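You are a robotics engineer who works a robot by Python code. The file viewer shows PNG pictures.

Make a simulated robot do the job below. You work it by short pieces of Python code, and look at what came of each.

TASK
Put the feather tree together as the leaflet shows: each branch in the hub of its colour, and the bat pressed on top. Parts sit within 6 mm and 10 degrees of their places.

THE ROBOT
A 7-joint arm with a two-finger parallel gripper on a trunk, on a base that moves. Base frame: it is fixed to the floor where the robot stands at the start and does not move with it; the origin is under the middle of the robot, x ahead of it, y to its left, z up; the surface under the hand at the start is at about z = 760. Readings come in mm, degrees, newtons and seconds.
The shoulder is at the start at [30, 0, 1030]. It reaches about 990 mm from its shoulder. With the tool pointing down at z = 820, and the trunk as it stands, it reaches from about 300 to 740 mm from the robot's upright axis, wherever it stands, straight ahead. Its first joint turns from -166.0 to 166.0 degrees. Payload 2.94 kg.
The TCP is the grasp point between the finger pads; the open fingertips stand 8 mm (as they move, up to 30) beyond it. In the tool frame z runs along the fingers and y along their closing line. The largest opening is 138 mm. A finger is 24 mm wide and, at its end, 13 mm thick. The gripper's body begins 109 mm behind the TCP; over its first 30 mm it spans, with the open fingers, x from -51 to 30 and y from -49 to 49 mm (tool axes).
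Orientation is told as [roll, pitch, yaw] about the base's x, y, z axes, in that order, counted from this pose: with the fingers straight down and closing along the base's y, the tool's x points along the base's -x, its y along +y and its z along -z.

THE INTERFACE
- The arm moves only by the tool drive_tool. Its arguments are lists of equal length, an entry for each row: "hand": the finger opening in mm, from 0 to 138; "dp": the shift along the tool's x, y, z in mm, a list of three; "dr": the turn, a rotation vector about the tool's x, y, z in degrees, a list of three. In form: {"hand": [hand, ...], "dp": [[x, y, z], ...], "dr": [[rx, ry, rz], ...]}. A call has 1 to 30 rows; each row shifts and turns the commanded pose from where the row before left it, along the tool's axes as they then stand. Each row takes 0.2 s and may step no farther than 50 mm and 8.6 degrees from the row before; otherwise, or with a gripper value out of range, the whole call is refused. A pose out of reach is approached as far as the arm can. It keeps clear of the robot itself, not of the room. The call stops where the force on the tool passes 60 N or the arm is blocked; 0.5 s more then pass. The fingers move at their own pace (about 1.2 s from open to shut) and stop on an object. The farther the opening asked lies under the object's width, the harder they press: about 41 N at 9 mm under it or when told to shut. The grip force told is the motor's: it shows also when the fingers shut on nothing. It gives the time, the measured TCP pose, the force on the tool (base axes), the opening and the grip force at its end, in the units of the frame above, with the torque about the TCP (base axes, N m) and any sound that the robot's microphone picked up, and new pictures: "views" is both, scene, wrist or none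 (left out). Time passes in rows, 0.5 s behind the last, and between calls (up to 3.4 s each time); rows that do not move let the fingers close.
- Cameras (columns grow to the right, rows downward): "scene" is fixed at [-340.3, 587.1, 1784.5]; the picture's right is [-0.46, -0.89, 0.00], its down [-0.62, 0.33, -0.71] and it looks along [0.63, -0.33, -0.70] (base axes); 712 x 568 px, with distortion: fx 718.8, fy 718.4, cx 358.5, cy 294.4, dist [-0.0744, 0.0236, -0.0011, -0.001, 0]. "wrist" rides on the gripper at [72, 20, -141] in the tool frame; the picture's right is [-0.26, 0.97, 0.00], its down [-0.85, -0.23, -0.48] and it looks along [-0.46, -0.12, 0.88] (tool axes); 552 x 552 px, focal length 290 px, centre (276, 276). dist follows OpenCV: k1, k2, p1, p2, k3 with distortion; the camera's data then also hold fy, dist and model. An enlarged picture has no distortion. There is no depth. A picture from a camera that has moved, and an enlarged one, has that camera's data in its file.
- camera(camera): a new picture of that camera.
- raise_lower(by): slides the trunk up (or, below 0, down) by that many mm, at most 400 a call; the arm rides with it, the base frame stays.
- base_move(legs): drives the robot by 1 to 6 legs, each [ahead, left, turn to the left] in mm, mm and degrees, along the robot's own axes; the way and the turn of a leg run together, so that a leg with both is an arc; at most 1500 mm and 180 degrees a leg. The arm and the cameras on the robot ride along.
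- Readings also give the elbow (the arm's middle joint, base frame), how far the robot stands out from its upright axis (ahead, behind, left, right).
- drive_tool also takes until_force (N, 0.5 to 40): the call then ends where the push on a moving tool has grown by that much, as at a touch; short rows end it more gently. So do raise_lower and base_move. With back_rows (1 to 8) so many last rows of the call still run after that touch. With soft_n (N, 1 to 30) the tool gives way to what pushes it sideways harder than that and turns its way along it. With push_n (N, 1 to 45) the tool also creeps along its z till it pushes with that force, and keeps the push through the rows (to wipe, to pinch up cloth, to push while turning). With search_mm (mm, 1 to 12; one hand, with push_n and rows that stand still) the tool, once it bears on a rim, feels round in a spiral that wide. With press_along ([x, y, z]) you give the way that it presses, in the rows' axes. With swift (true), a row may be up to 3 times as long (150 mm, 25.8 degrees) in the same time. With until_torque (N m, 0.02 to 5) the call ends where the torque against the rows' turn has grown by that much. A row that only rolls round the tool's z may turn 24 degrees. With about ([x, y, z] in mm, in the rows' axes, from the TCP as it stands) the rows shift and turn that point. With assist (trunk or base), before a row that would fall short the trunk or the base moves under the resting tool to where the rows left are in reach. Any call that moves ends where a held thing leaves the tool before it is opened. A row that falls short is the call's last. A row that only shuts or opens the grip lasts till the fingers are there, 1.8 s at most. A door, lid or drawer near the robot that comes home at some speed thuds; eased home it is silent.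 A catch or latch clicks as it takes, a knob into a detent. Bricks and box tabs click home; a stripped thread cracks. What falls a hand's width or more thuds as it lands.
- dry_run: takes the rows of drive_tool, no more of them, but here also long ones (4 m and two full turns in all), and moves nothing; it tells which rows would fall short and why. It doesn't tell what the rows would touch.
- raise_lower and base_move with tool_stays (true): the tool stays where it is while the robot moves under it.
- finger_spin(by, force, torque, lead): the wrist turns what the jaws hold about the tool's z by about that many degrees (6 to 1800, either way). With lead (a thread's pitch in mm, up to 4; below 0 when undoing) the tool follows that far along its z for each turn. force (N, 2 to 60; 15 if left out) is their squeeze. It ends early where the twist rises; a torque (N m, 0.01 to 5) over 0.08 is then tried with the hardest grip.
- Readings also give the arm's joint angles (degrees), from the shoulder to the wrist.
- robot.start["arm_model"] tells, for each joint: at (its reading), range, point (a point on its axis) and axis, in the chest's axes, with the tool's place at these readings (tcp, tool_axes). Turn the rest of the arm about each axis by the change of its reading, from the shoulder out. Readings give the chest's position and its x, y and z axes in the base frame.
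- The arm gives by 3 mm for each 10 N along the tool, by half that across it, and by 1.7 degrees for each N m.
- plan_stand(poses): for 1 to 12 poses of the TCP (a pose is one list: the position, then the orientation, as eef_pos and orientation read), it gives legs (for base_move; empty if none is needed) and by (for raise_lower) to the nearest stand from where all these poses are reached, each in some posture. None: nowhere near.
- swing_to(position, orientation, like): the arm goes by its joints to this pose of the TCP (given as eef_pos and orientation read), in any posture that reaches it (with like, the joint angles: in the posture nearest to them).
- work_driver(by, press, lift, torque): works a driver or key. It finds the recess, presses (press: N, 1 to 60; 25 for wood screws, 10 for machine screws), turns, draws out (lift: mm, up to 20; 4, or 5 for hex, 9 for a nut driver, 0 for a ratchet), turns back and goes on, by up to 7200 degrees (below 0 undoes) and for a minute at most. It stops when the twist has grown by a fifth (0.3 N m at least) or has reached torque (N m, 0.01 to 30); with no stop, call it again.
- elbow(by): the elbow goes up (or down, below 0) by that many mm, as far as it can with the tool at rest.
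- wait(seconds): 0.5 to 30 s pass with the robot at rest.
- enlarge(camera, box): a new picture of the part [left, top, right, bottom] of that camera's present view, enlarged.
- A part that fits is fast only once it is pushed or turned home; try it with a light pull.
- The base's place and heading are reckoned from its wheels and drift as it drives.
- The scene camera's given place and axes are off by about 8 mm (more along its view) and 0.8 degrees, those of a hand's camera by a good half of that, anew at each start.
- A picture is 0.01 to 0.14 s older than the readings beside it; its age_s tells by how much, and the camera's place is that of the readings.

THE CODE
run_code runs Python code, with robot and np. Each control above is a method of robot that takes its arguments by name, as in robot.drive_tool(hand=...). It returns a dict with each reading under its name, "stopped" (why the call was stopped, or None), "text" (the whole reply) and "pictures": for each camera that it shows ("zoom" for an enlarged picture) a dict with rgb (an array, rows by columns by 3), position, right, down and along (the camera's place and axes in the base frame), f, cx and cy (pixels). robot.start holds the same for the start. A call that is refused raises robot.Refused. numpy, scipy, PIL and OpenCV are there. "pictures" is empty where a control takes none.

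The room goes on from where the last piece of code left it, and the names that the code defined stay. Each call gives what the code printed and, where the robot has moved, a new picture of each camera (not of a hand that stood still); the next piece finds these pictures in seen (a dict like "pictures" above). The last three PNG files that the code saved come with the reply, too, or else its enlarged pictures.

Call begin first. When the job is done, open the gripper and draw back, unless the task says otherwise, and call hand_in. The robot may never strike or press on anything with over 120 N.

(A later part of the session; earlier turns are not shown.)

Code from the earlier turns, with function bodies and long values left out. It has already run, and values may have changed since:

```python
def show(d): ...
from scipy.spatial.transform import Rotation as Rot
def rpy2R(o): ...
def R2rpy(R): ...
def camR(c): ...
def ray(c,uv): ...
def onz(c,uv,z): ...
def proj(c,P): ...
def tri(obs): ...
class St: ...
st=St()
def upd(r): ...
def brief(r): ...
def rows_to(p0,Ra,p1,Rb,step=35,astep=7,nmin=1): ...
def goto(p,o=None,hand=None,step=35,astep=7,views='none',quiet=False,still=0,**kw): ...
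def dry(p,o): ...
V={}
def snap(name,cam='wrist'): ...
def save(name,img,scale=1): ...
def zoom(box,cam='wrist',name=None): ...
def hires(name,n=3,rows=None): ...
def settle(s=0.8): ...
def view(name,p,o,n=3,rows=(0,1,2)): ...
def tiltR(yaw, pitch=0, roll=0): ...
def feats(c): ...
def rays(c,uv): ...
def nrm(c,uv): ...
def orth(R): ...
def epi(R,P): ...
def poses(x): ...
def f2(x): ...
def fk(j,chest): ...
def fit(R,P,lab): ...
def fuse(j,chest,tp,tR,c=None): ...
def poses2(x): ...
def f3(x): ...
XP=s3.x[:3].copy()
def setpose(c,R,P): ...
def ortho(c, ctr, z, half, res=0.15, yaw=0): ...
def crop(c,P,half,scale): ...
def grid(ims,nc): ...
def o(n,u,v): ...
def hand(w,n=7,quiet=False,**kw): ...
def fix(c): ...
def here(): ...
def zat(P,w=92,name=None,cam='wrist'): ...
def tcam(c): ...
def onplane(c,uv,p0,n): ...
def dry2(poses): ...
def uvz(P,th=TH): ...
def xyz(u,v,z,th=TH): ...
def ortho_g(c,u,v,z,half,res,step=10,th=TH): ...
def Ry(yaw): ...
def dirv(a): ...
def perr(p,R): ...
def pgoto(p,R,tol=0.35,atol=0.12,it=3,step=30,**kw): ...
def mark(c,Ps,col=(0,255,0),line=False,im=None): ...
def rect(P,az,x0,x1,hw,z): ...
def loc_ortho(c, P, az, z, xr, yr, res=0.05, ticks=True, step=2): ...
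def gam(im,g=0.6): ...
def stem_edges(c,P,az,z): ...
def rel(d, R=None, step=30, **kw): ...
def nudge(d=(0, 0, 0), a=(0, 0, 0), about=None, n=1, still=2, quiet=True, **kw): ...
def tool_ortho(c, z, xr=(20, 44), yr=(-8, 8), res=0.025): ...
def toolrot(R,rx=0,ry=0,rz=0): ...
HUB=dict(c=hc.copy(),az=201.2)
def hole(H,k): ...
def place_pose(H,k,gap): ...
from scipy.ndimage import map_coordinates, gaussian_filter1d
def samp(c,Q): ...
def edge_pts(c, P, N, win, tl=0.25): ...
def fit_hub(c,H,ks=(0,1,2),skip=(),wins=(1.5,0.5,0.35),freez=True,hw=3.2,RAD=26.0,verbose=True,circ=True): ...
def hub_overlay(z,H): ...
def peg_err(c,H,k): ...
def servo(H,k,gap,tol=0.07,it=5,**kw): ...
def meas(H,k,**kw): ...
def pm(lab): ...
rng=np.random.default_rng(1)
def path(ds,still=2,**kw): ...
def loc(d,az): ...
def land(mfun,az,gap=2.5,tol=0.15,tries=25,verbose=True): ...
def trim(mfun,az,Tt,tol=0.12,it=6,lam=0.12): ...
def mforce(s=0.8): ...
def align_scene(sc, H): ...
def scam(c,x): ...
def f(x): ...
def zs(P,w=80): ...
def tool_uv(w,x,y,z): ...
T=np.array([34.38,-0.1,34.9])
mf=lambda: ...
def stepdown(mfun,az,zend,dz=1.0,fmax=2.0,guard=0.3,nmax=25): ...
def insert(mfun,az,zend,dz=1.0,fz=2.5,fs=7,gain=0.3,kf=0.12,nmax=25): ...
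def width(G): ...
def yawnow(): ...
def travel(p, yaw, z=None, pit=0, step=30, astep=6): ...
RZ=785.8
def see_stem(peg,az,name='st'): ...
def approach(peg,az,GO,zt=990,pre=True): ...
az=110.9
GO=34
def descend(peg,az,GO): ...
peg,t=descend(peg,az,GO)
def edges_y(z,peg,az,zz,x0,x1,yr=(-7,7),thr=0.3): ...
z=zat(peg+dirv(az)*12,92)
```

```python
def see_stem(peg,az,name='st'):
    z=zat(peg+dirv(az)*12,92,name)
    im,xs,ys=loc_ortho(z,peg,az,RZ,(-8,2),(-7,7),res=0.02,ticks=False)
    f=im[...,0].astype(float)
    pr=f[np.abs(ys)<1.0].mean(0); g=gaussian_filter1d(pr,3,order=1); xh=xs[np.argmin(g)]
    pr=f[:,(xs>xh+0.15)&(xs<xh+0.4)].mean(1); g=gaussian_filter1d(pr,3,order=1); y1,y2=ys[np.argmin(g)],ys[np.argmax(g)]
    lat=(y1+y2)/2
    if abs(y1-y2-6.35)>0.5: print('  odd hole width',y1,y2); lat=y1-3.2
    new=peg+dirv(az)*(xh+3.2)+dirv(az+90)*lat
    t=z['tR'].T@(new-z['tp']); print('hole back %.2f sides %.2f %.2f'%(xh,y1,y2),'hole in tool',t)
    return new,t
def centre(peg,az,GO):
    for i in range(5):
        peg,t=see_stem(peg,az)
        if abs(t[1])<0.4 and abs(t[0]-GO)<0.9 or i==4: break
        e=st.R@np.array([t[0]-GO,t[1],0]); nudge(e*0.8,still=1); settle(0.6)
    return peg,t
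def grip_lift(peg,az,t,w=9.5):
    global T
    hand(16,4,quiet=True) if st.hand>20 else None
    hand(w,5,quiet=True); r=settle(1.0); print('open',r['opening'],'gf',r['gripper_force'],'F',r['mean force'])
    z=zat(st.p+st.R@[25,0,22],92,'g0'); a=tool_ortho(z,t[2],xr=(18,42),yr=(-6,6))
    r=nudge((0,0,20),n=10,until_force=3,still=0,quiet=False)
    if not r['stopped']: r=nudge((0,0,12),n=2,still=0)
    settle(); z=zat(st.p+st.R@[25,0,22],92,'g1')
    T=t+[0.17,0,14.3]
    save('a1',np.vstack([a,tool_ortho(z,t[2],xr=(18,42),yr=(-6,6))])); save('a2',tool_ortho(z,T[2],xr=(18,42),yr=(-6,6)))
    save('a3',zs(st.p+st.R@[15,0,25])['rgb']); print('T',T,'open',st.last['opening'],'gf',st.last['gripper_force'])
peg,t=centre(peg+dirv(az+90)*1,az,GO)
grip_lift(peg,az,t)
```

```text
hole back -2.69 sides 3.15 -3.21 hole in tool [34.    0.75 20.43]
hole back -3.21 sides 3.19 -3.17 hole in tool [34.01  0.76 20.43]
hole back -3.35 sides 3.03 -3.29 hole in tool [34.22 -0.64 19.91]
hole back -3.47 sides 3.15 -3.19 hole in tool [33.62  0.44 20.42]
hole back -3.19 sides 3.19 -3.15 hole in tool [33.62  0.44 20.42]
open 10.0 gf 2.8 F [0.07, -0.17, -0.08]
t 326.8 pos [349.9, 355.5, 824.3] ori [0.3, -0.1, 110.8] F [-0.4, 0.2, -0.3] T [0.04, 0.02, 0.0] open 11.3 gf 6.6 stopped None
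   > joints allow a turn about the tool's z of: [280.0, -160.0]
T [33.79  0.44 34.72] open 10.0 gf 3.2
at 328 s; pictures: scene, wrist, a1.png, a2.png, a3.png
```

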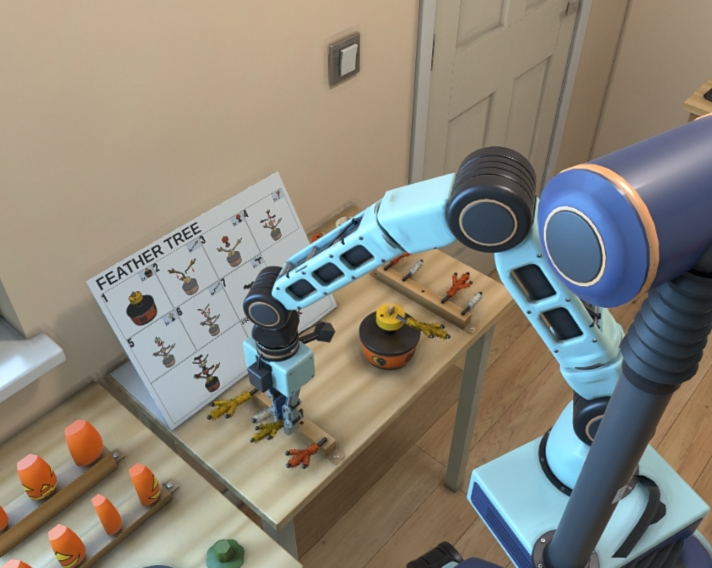

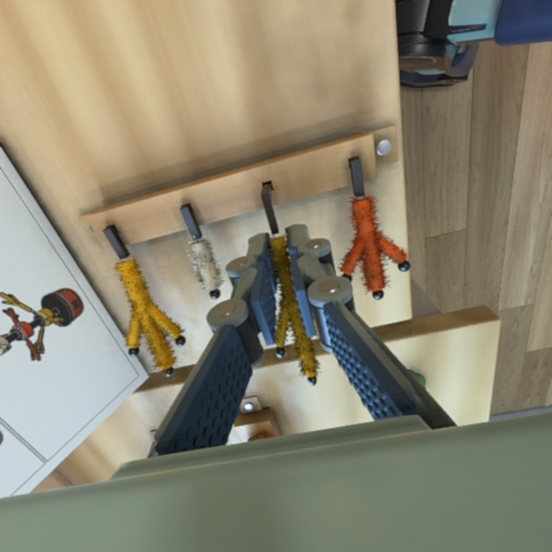

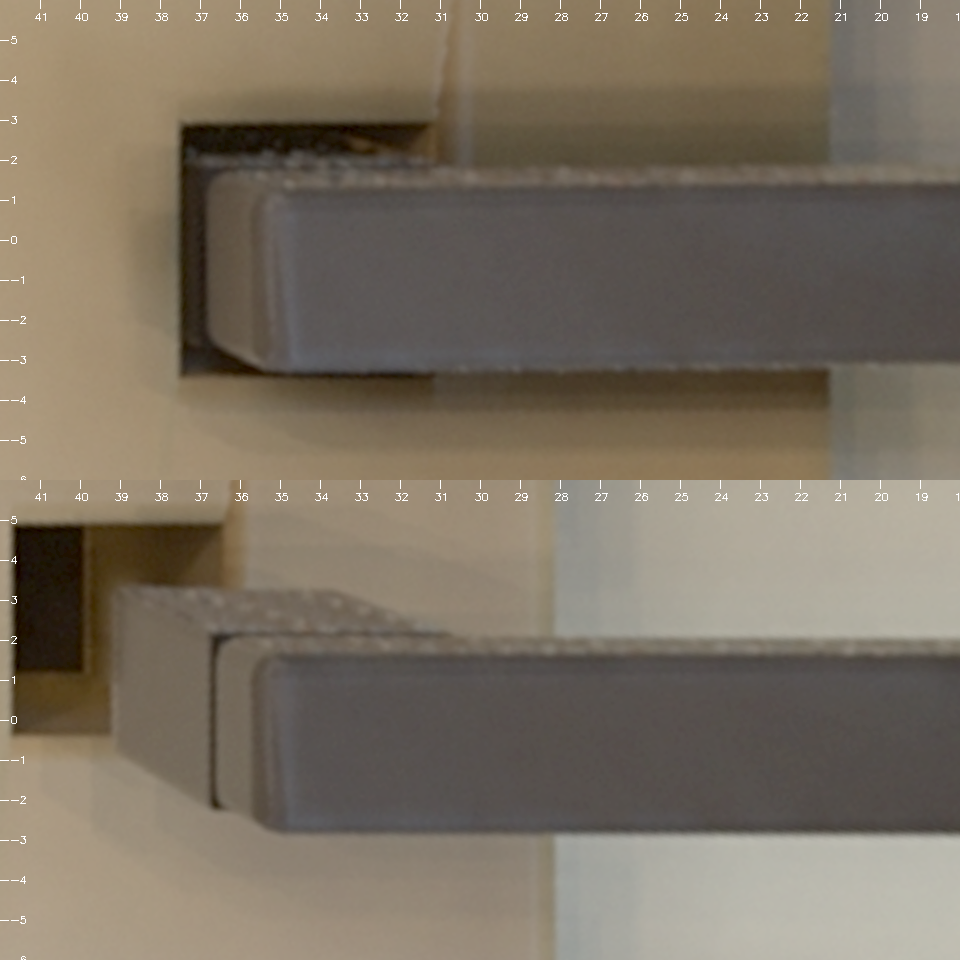

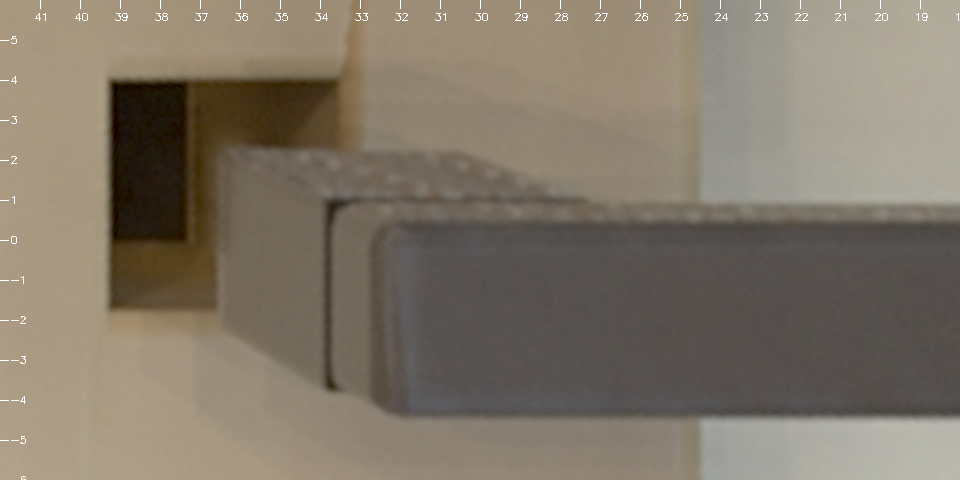

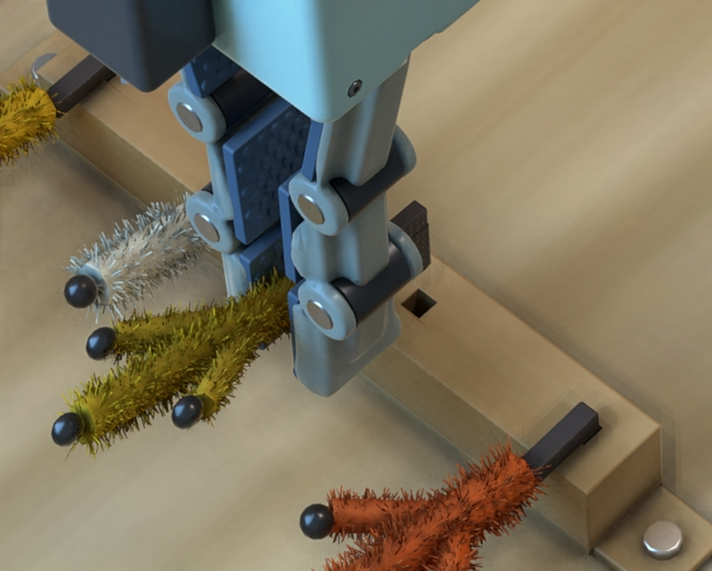

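```python
T=np.array([33.35,0.05,35.5]); PIT=1.0
def over(H,k,yaw,zt,gap=22):
    p,R=place_pose(H,k,gap); travel(p+[0,0,12],yaw,z=zt,pit=PIT,step=20,astep=5); pgoto(p,R,it=1,step=10)
    z=zat(H['c'],110,'sv'); G=fit_hub(z,H,wins=(2.5,1,0.4),ks=KS); peg_err(z,G,k)
    save('a1',hub_overlay(z,G),1.4); z=zat(st.p+st.R@[25,0,22],92,'g1'); save('a2',tool_ortho(z,T[2],xr=(18,42),yr=(-6,6)))
    print('open',st.last['opening'],'gf',st.last['gripper_force'])
    return G
KS=(1,2)
G=over(HUB,2,81.2,960)
```

```text
pgoto it 0 err [-0.93 -0.47  0.54] [-0.04  0.11  0.2 ] F [0.9, 0.1, 0.1] j [-31.3, 18.7, -14.0, 103.7, 4.2, 58.6, -65.2]
pgoto it 0 err [-0.19 -0.19 -0.74] [-0.04  0.08  0.24] F [-0.5, -0.4, -0.2] j [-31.1, 19.3, -13.8, 104.8, 4.4, 56.9, -65.3]
hub [454.73  98.55 865.95] 201.15 dh,dR [-0.03 -0.04] med 0.012
  to hole (along,left,z) [ -0.67  -0.6  -21.83] rot [-0.04  0.08  0.19]
open 10.0 gf 3.1
at 337 s; pictures: scene, wrist, a1.png, a2.png
```

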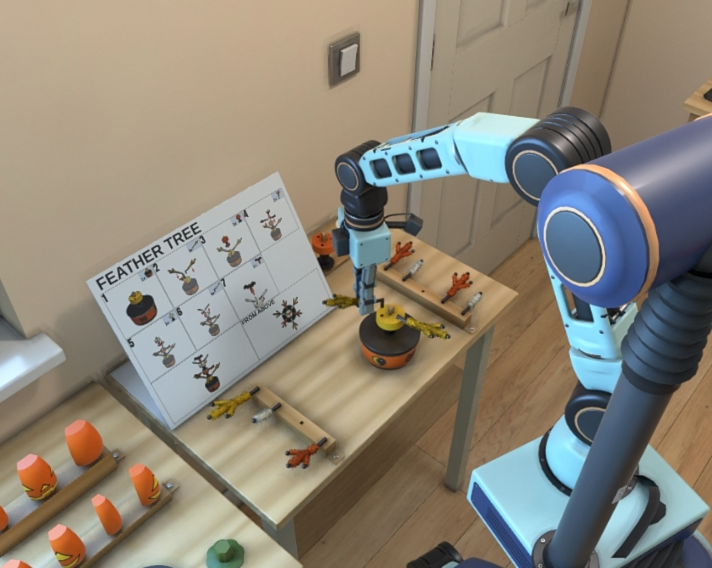

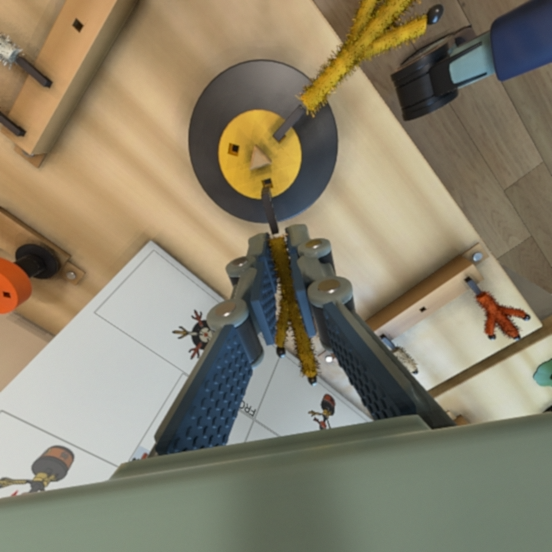

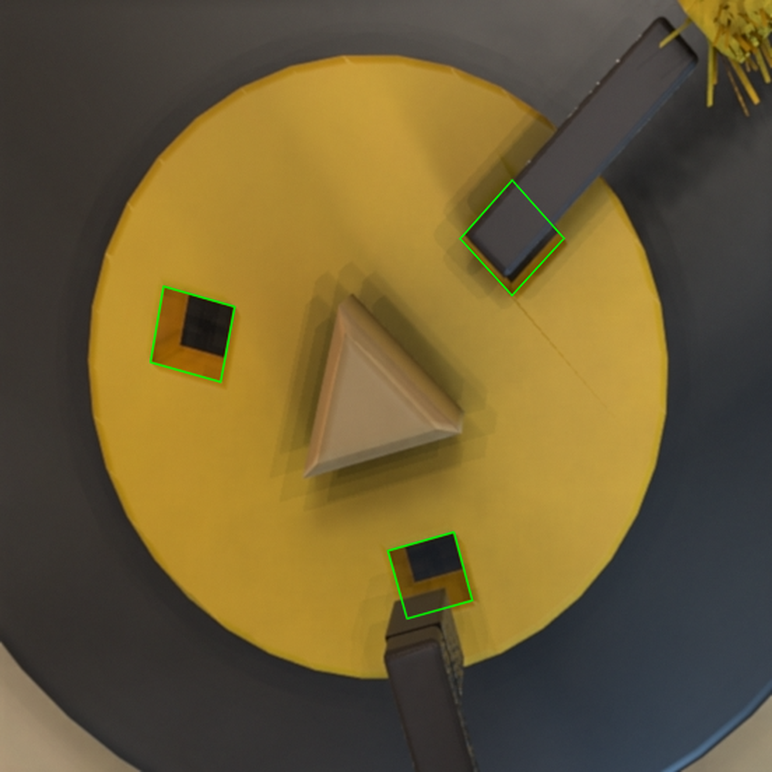

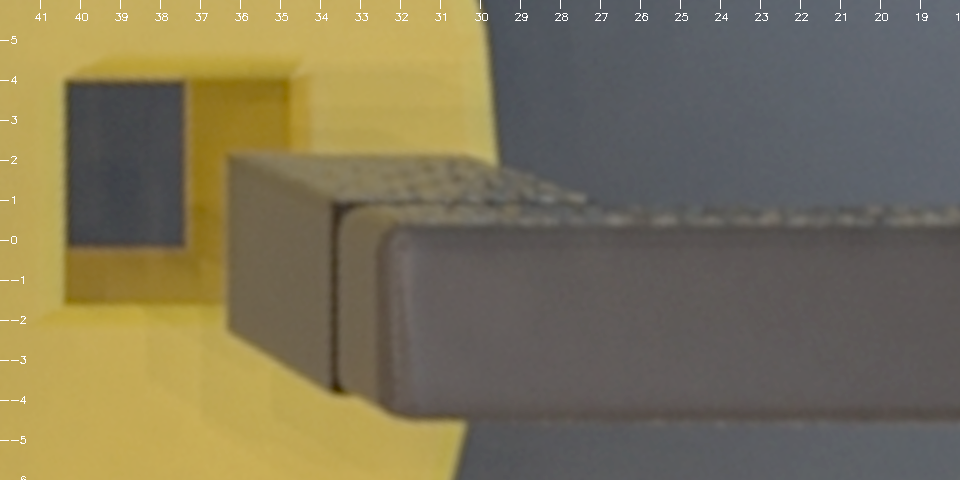

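```python
T=np.array([33.35,-0.05,35.5])
def aim(mfun,az,gap=5,n=7):
    C=np.zeros(3);ys=[];out=[]
    for i in range(n):
        d,a=mfun()[:2]; out.append(loc(d,az))
        if i!=0 or abs(d[2]-gap)<2: ys.append(d-C)
        Cn=np.array([0,0,gap])-(np.mean(ys,0) if ys else d-C)
        j=np.r_[rng.normal(0,1.2,2),1.5]
        if i==0 and abs(d[2]-gap)>4: path([(Cn-C)/4]*4,still=1)
        else: path([j+(Cn-C),-j],still=1)
        C=Cn; settle(0.5)
    d,a=mfun()[:2]
    print('aim',' '.join('(%.2f %.2f %.1f)'%tuple(l) for l in out+[loc(d,az)]),'rot',loc(a,az))
    return d
def look(H,k,az):
    Fm=mforce(); d,a,G=meas(H,k,ks=KS); print('at',loc(d,az),'rot',loc(a,az),'F',loc(Fm,az),'open',st.last['opening'],st.last['gripper_force'])
    z=zat(st.p+st.R@[25,0,22],92,'g2'); save('a1',np.vstack([tool_ortho(V['g1'],T[2]-15,xr=(18,42),yr=(-6,6)),tool_ortho(z,T[2]-15,xr=(18,42),yr=(-6,6))]))
    save('a2',crop(zs(H['c']),hole(H,k),130,3)['rgb'])
    return d
def plunge(dist,uf=3):
    n=int(np.ceil(dist/1.5)); return nudge((0,0,-dist),n=n,still=0,until_force=uf)
mf=lambda:meas(HUB,2,ks=KS)
d=aim(mf,81.2)
plunge(5+8); d=look(HUB,2,81.2)
```

```text
aim (0.67 0.50 21.8) (-0.57 -0.09 6.3) (-0.52 -0.16 4.3) (0.22 0.59 5.0) (0.90 -1.20 1.2) (0.05 0.67 5.5) (-0.03 0.71 5.5) (-0.09 0.83 4.9) rot [-0.15 -0.08 -0.16]
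t 347.6 pos [460.5, 150.7, 899.9] ori [-0.2, 1.0, 81.0] F [0.0, -0.1, -0.1] T [-0.02, 0.02, 0.01] open 10.0 gf 2.8 stopped stopped in row 5: the force on the tool changed by as much as was asked; the commanded pose now lies on the row's line, as far along as the tool got
   > joints allow a turn about the tool's z of: [280.0, -120.0]
   > stopped in row 5: the force on the tool changed by as much as was asked; the commanded pose now lies on the row's line, as far along as the tool got
at [0.77 1.8  1.05] rot [-0.08 -0.05 -0.23] F [ 0.07  0.07 -0.38] open 10.0 3.2
at 348 s; pictures: scene, wrist, a1.png, a2.png
```

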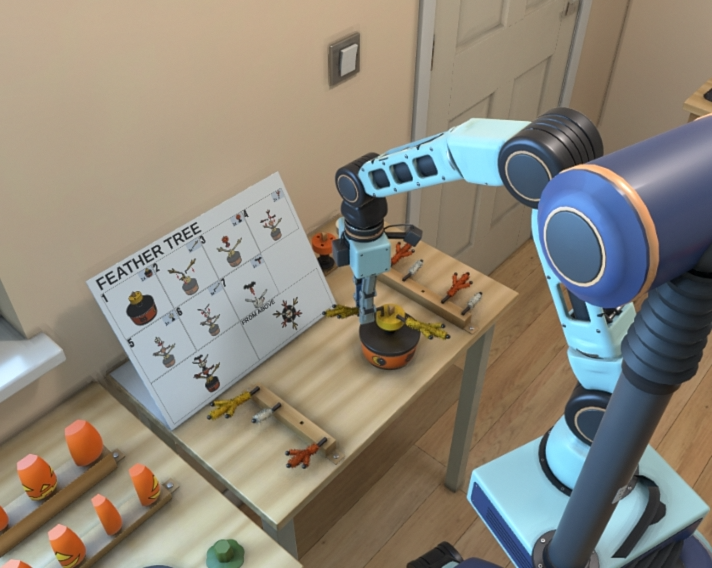

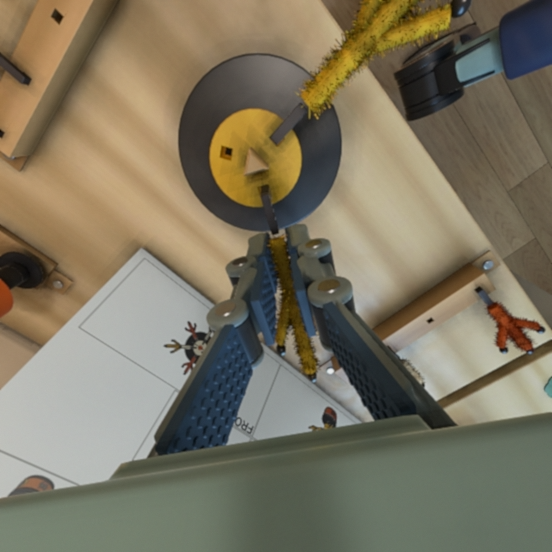

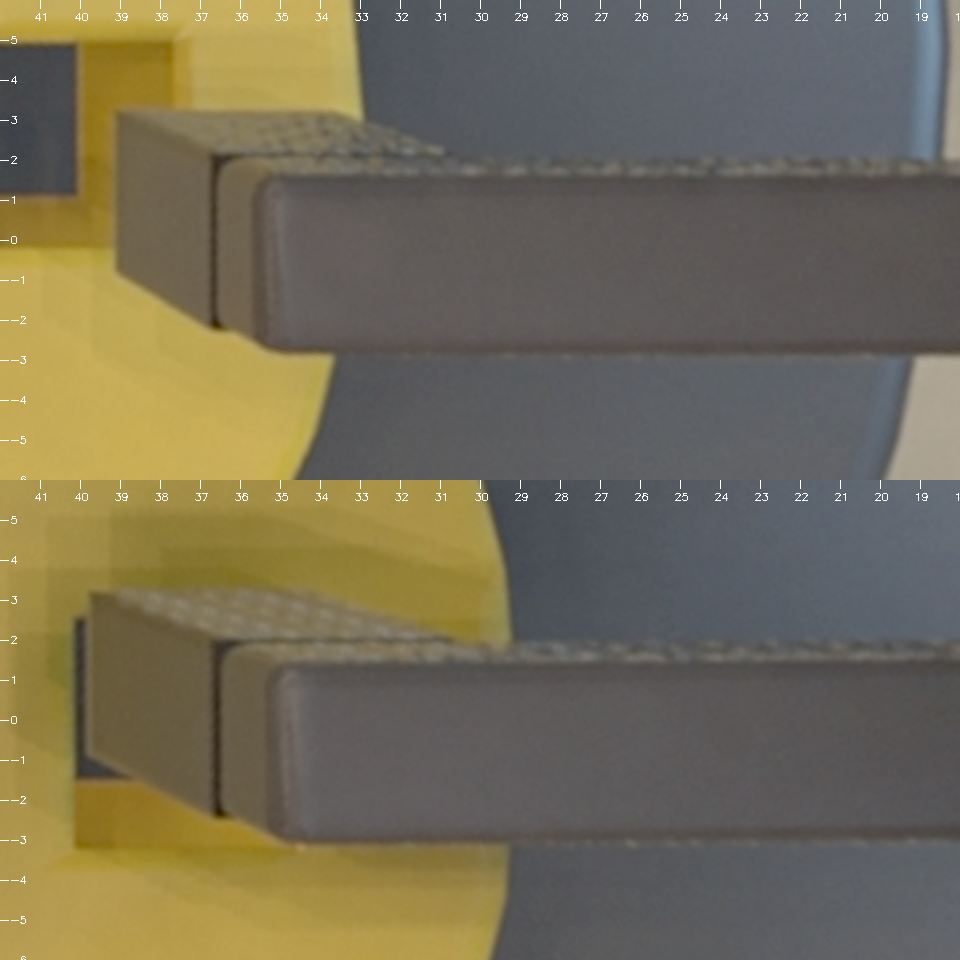

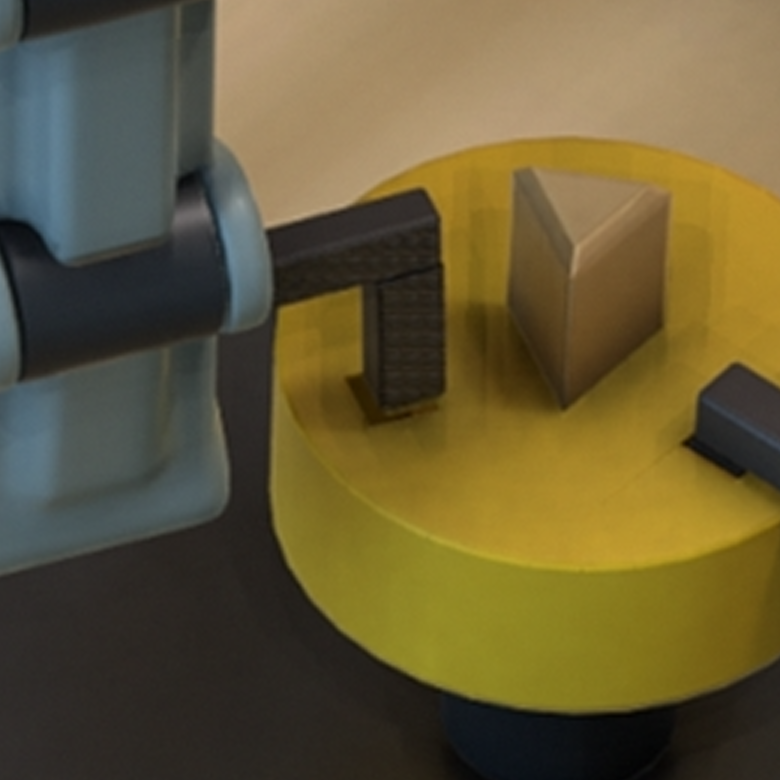

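```python
def peg_meas(z,zj0,tilt0=1.25,verbose=True):
    # zj0: tool z of the joint line at pick-up (tilt0); returns tip centre and pitch
    c=dict(tcam(z)); zp=20.5; xs=np.arange(28,46,0.02)
    def prof(ys,xs):
        Q=np.stack(np.broadcast_arrays(xs[:,None],np.array(ys)[None,:],zp),-1).astype(float); return samp(c,Q).mean(1)
    pr=prof(np.arange(0.2,1.3,.1),xs); I=gaussian_filter1d(pr.sum(1),2)
    ridge=(np.roll(I,15)+np.roll(I,-15))/2-I; ridge=np.minimum(np.roll(I,15),np.roll(I,-15))-I
    ridge[(xs<GOX-1.5)|(xs>GOX+6)]=0; ij=np.argmax(ridge); xj=xs[ij]
    col=pr[ij+25:ij+60].mean(0); ps=gaussian_filter1d(pr,2,axis=0)
    dev=np.linalg.norm(ps-col,axis=1); g=np.linalg.norm(gaussian_filter1d(pr,3,axis=0,order=1),axis=1)
    i0=ij+60+np.argmax((dev[ij+60:]>14)&(g[ij+60:]>0.8)); it_=i0-5+np.argmax(g[i0-5:i0+12]); xt=xs[it_]
    ys=np.arange(-5,5,0.02); Q=np.stack(np.broadcast_arrays(np.arange(xj-8,xj-3,.25)[None,:],ys[:,None],zp),-1).astype(float)
    py=samp(c,Q).mean(1); gy=np.linalg.norm(gaussian_filter1d(py,3,axis=0,order=1),axis=1)
    ylo=ys[np.argmax(np.where(ys<-1,gy,0))]
    tilt=tilt0
    for _ in range(5):
        zj=zj0-(tilt-tilt0)*np.radians(1)*GOX; zt=zj+15
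        XJ=XP[0]-(XP[0]-xj)*(zj-XP[2])/(zp-XP[2]); XT=XP[0]-(XP[0]-xt)*(zt-XP[2])/(zp-XP[2]); tilt=np.degrees((XT-XJ)/15)
    w=6*(st.last['opening']/13.7); Y=XP[1]-(XP[1]-ylo)*(zj-5.6-XP[2])/(zp-XP[2])+w/2
    Tn=np.array([XT-2.98,Y,zt])
    if verbose: print('peg: joint %.2f tip %.2f ylo %.2f -> tilt %.2f'%(xj,xt,ylo,tilt),Tn)
    return Tn,-tilt
GOX=33.6; ZJ=20.43-0.7
peg_meas(V['g1'],ZJ)
nudge((0,0,8),n=4);settle(0.6)
z=zat(st.p+st.R@[25,0,22],92,'g1'); Tn,Pn=peg_meas(z,ZJ); save('a1',tool_ortho(z,20.5,xr=(20,44),yr=(-6,6)))
save('a2',crop(zs(HUB['c']),hole(HUB,2)+[0,0,10],130,3)['rgb'])
```

```text
peg: joint 36.66 tip 39.10 ylo -2.84 -> tilt -1.28 [33.2  -0.11 36.22]
peg: joint 36.58 tip 39.88 ylo -3.08 -> tilt 2.14 [34.42 -0.11 34.21]
at 350 s; pictures: scene, wrist, a1.png, a2.png
```

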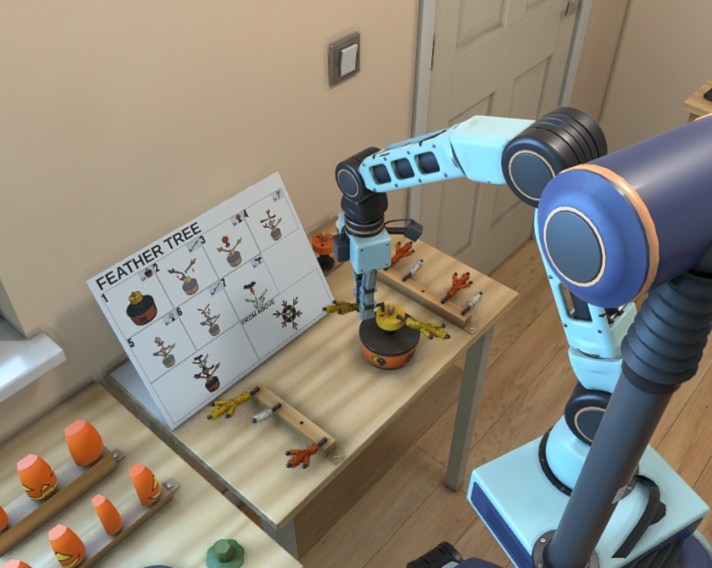

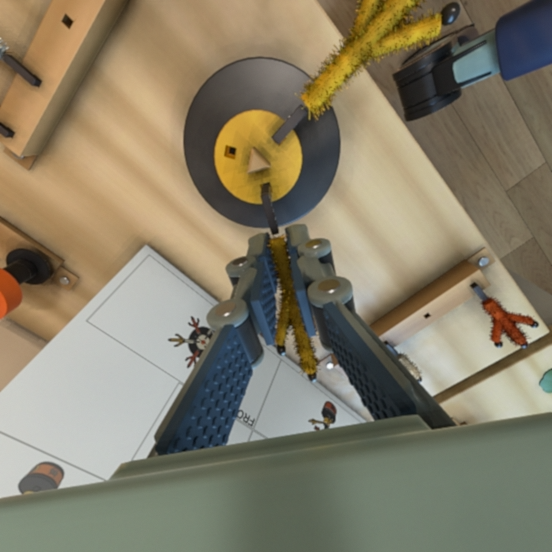

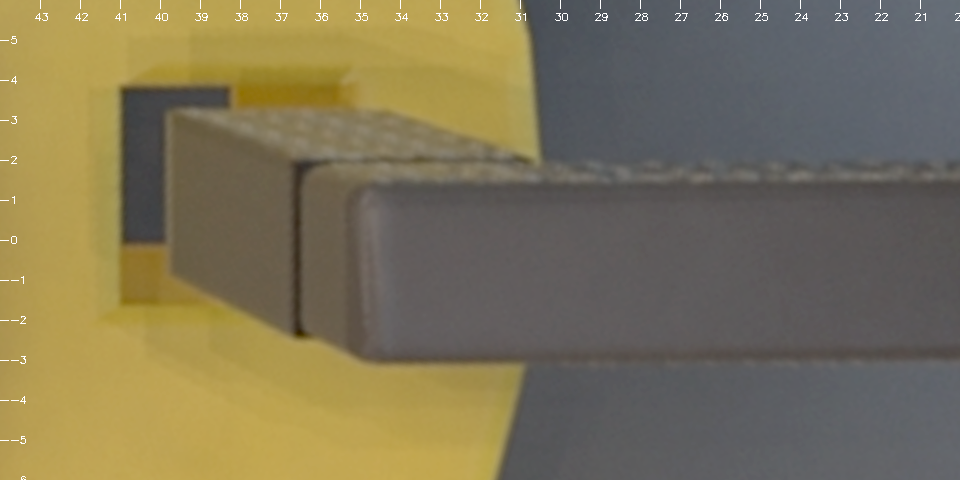

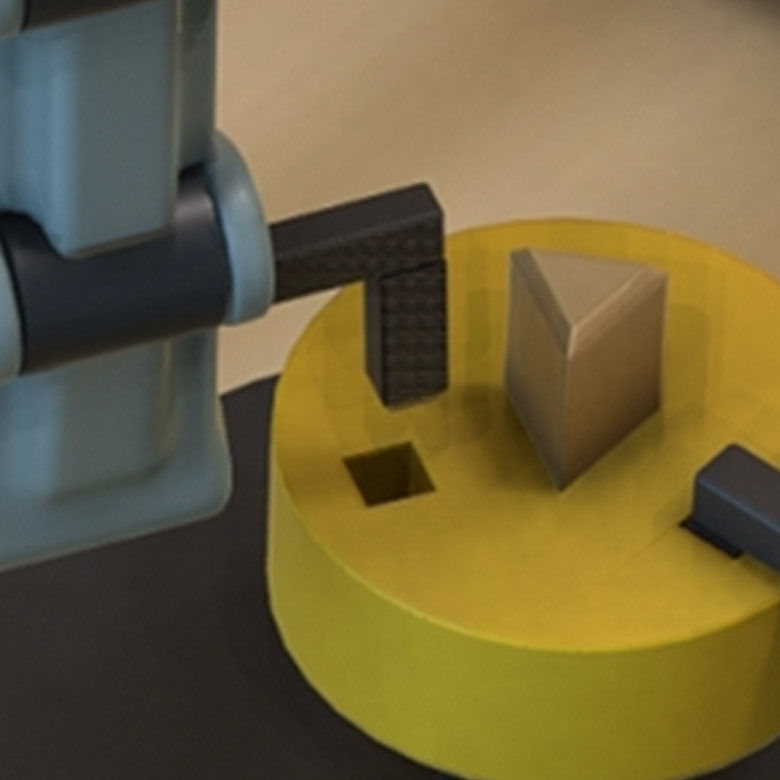

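```python
T,PIT=Tn,Pn
def meas(H,k,**kw):
    z=zat(H['c'],110,'sv'); G=fit_hub(z,H,freez=True,verbose=False,wins=(2.0,1.0,0.5,0.35),**kw)
    tip=z['tp']+z['tR']@T; d=tip-hole(G,k); Rw=place_pose(G,k,0)[1]
    a=Rot.from_matrix(z['tR']@Rw.T).as_rotvec(degrees=True)
    if np.linalg.norm(G['c']-H['c'])>2.5: print('  hub far from model',G)
    return d,a,G
def enter(mfun,az,Tt,hold=2.3,zin=-1.2,tol=(0.45,0.7),nmax=45,fz=2.0):
    for i in range(nmax):
        Fm=mforce(0.6); d,a=mfun()[:2]; l=loc(d,az); good=abs(l[0])<tol[0] and abs(l[1])<tol[1]
        print('  e',l,'rot',loc(a,az),'F',loc(Fm,az))
        if Fm[2]>fz: return 'force',l
        if l[2]<zin: return 'in',l
        if np.abs(a).max()>0.55 and l[2]>hold+.5:
            nudge(np.r_[-d[:2],-max(0,min(6,l[2]-hold-2.5))],-a,about=Tt,n=2,still=1); continue
        if l[2]>hold+1.5: nudge(np.r_[-0.7*d[:2],-min(6,l[2]-hold-0.5)],n=2,still=0)
        elif good: nudge(np.r_[-0.25*d[:2],-1],still=0)
        else: nudge(np.r_[-0.55*d[:2],0 if l[2]>0.6 else -0.0],still=1)
    return 'n',l
print(enter(mf,81.2,T))
d=look(HUB,2,81.2)
```

```text
e [-0.82  0.96 11.32] rot [-0.07  3.1  -0.18] F [ 0.43 -0.27  0.13]
  e [ 0.19 -0.07  5.7 ] rot [0.05 0.21 0.29] F [0.21 0.02 0.09]
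  e [0.45 0.91 3.33] rot [-0.02  0.19  0.44] F [-0.06 -0.16 -0.07]
  e [ 0.18 -0.19  2.9 ] rot [0.   0.16 0.24] F [-0.43 -0.1  -0.21]
  e [ 0.12 -0.07  2.15] rot [-0.02  0.17  0.28] F [-0.05 -0.03  0.16]
  e [ 0.1  -0.17  0.61] rot [-0.03  0.17  0.33] F [-0.07  0.06 -0.01]
  e [ 0.1  -0.16 -0.39] rot [0.04 0.15 0.33] F [-0.21  0.19 -0.11]
  e [ 0.08 -0.27 -1.95] rot [-0.07  0.15  0.34] F [-0.4   0.11 -0.34]
('in', array([ 0.08, -0.27, -1.95]))
at [ 0.09 -0.29 -1.93] rot [-0.07  0.15  0.35] F [ 0.17 -0.06  0.05] open 10.0 3.1
at 360 s; pictures: scene, wrist, a1.png, a2.png
```

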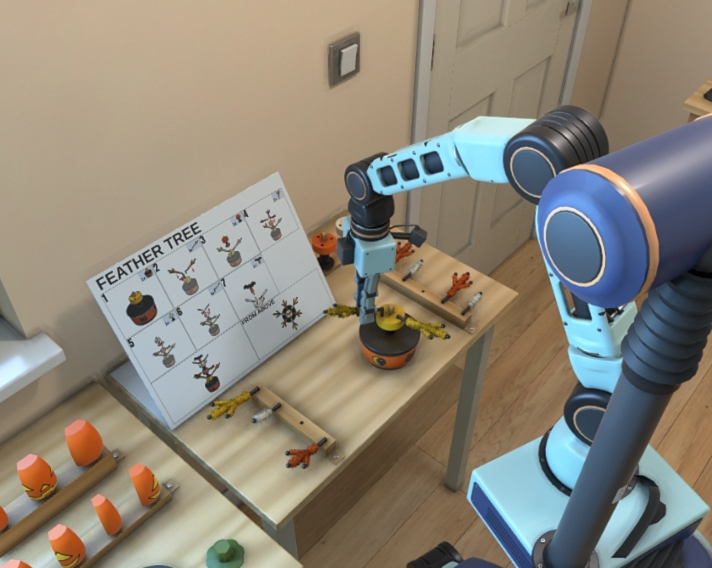

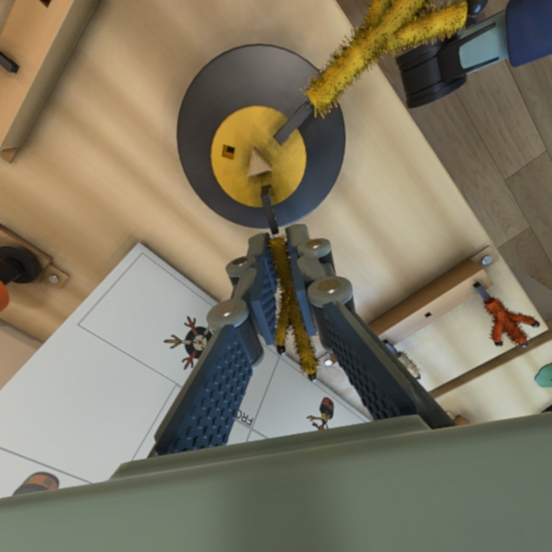

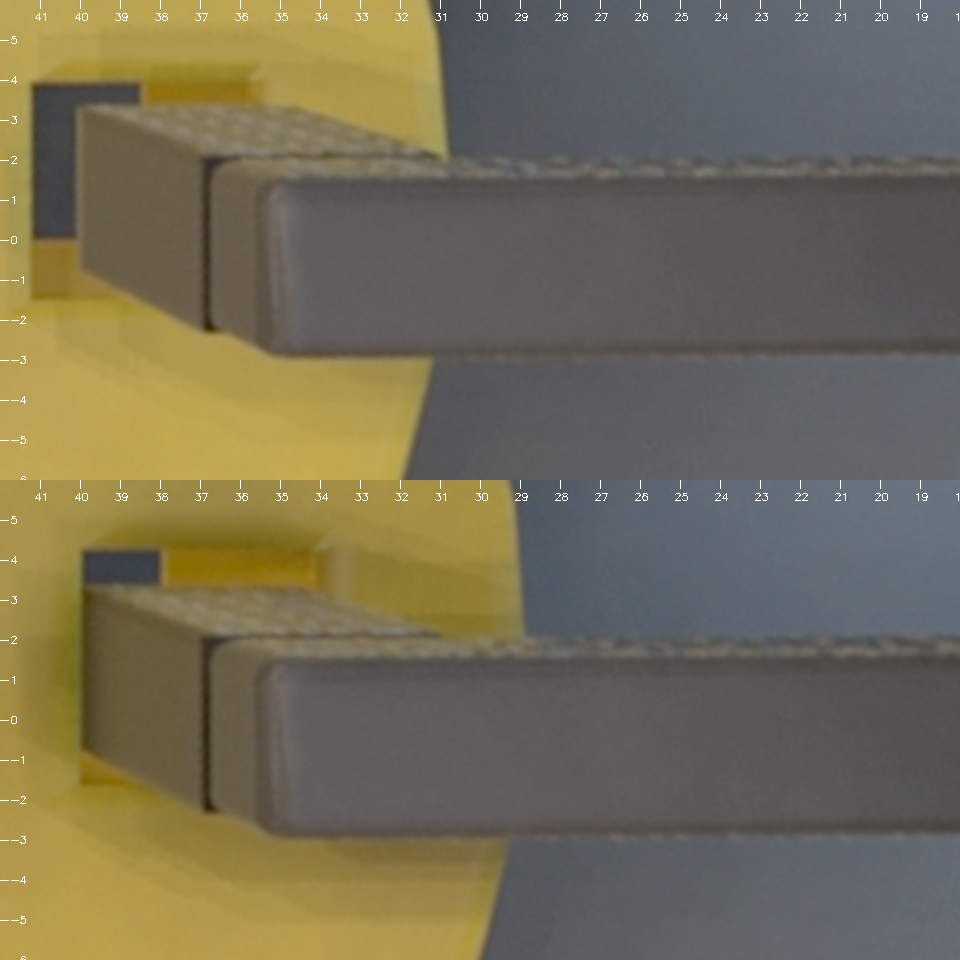

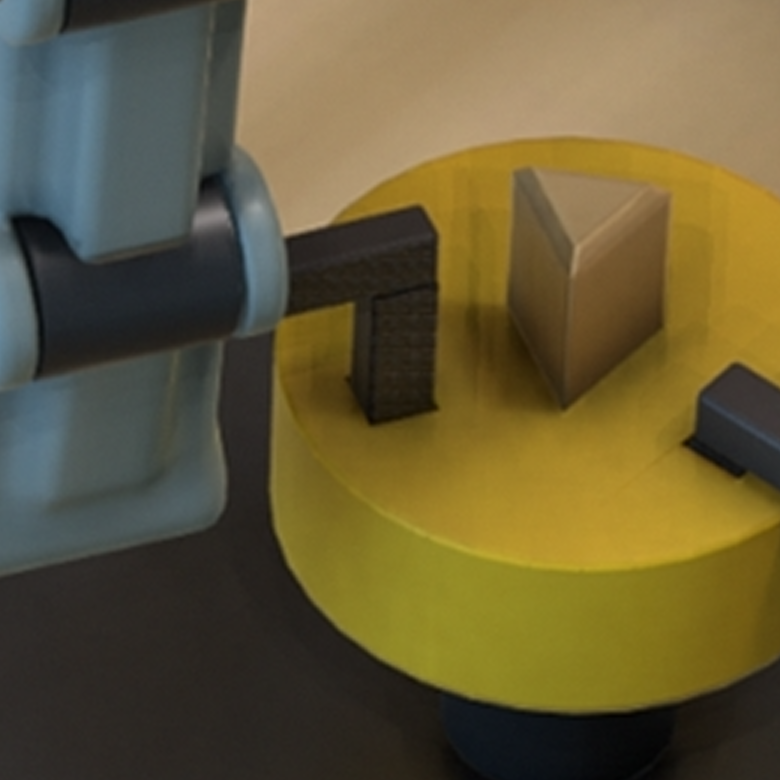

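```python
def insert(mfun,az,zend,dz=1.0,fz=1.8,fs=6,gain=0.25,kf=0.10,nmax=25):
    d=mfun()[0]; Fm=mforce(0.5)
    for i in range(nmax):
        c=-gain*d[:2]+kf*Fm[:2]*(np.hypot(*Fm[:2])>0.7)
        nudge((c[0],c[1],-dz),still=0); Fm=mforce(); d,a=mfun()[:2]; l=loc(d,az)
        print('  down',l,'rot',loc(a,az),'F',loc(Fm,az),'gf',st.last['gripper_force'])
        if Fm[2]>fz or np.hypot(*Fm[:2])>fs: return 'force',l
        if l[2]<=zend+0.3: return 'ok',l
    return 'n',l
print(insert(mf,81.2,-15.5))
d=look(HUB,2,81.2)
```

```text
down [ 0.14  0.2  -3.32] rot [-0.01  0.16  0.38] F [ 0.19 -0.07 -0.26] gf 2.7
  down [ 0.12  0.18 -4.35] rot [-0.02  0.16  0.35] F [0.01 0.09 0.09] gf 3.1
  down [ 0.15  0.16 -5.4 ] rot [-0.03  0.16  0.31] F [ 0.16  0.04 -0.38] gf 3.1
  down [ 0.15  0.16 -5.38] rot [-0.03  0.16  0.32] F [ 0.2   0.05 -0.3 ] gf 3.2
  down [ 0.1   0.2  -6.33] rot [0.04 0.2  0.38] F [ 0.23 -0.01 -0.12] gf 3.0
  down [-0.03 -0.83 -8.54] rot [-0.02  0.16  0.3 ] F [ 0.12 -0.22 -0.23] gf 2.7
  down [-0.04 -0.8  -8.45] rot [-0.02  0.16  0.3 ] F [ 0.49 -0.03 -0.23] gf 3.3
  down [  0.06  -0.09 -11.18] rot [0.05 0.15 0.44] F [-0.08  0.24  0.1 ] gf 2.8
  down [  0.07  -0.12 -11.24] rot [-0.    0.12  0.42] F [ 0.   -0.07 -0.09] gf 2.9
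  down [  0.05  -0.12 -12.2 ] rot [-0.03  0.14  0.46] F [-0.03 -0.13 -0.33] gf 3.1
  down [  0.09  -0.19 -13.56] rot [-0.02  0.09 -0.04] F [ 2.38 -0.26  0.25] gf 3.5
  down [  0.02   0.08 -14.32] rot [-0.04  0.16  0.22] F [0.78 0.08 0.24] gf 2.9
  down [  0.03   0.05 -14.33] rot [-0.02  0.12  0.25] F [ 0.66  0.31 -0.32] gf 3.4
  down [  0.06   0.94 -15.83] rot [-0.06  0.2   0.53] F [ 0.09 -0.74  0.48] gf 2.6
('ok', array([  0.06,   0.94, -15.83]))
at [  0.11   0.97 -15.84] rot [-0.06  0.2   0.56] F [-0.62 -0.38  0.29] open 10.0 2.5
at 378 s; pictures: scene, wrist, a1.png, a2.png
```

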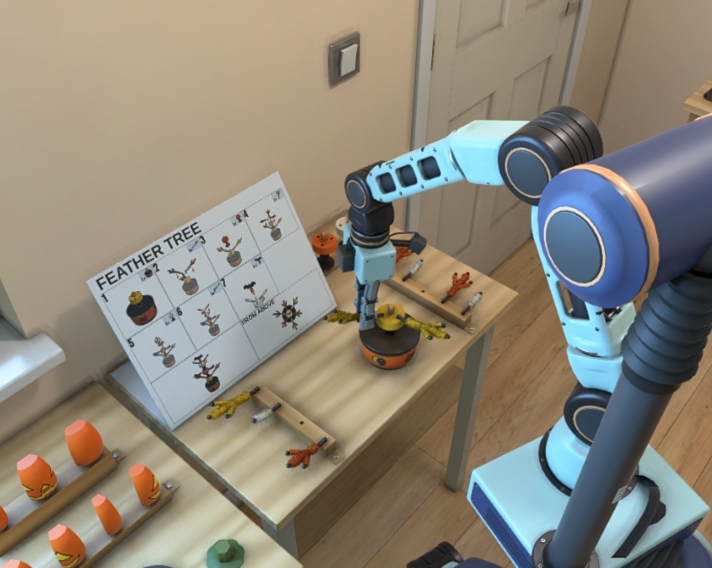

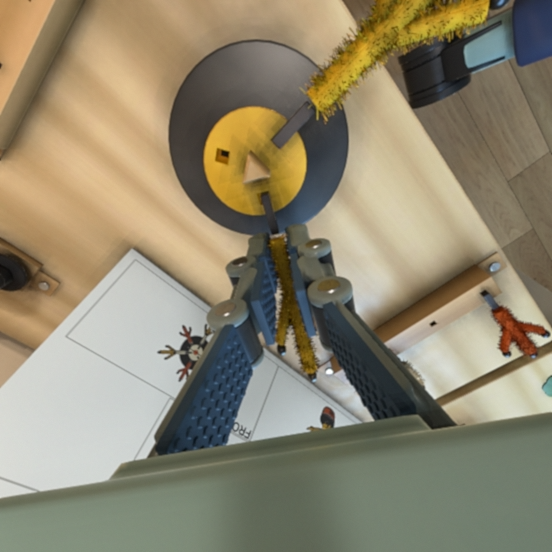

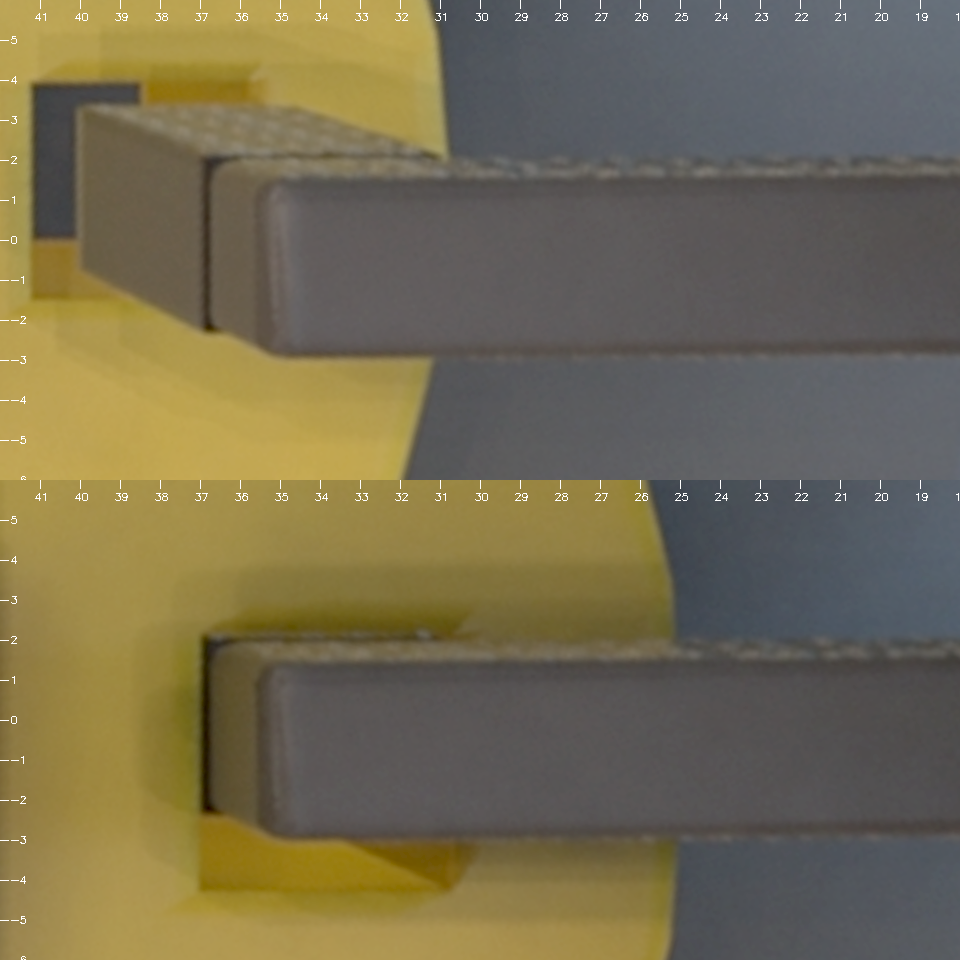

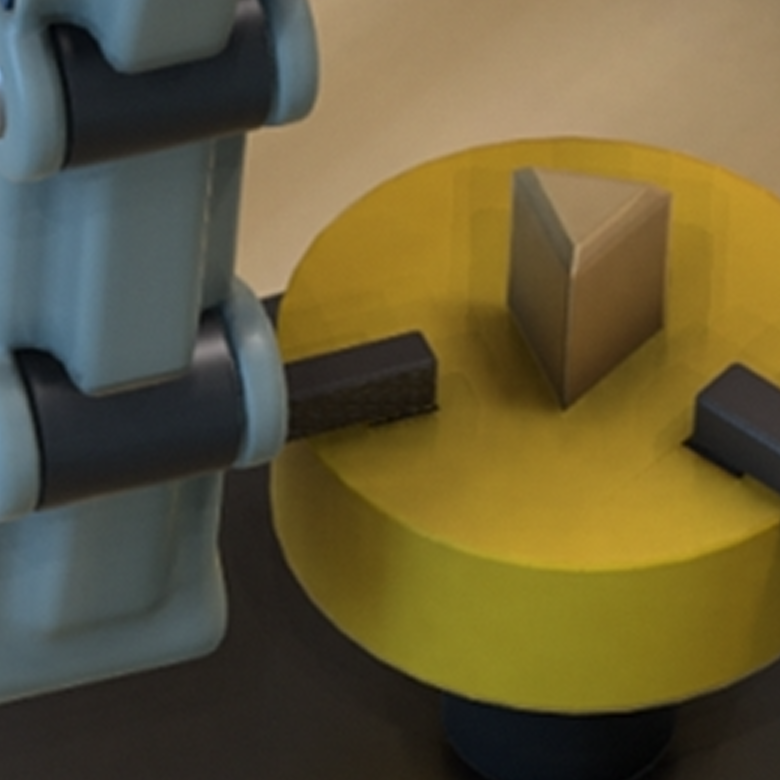

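```python
def release(H,k,az,up=50):
    hand(17,4,quiet=True); hand(32,4,quiet=True)
    r=nudge((0,0,up),n=5,until_force=5,still=0); settle()
    z=zat(H['c'],110); save('a1',z['rgb'],1.3)
    save('a2',zs(H['c'])['rgb'],1.3)
print(insert(mf,81.2,-16.5,nmax=1,gain=0.5))
release(HUB,2,81.2)
```

```text
down [ -0.08   0.8  -15.45] rot [0.07 0.18 0.87] F [0.99 0.87 1.99] gf 3.8
('force', array([ -0.08,   0.8 , -15.45]))
at 386 s; pictures: scene, wrist, a1.png, a2.png
```

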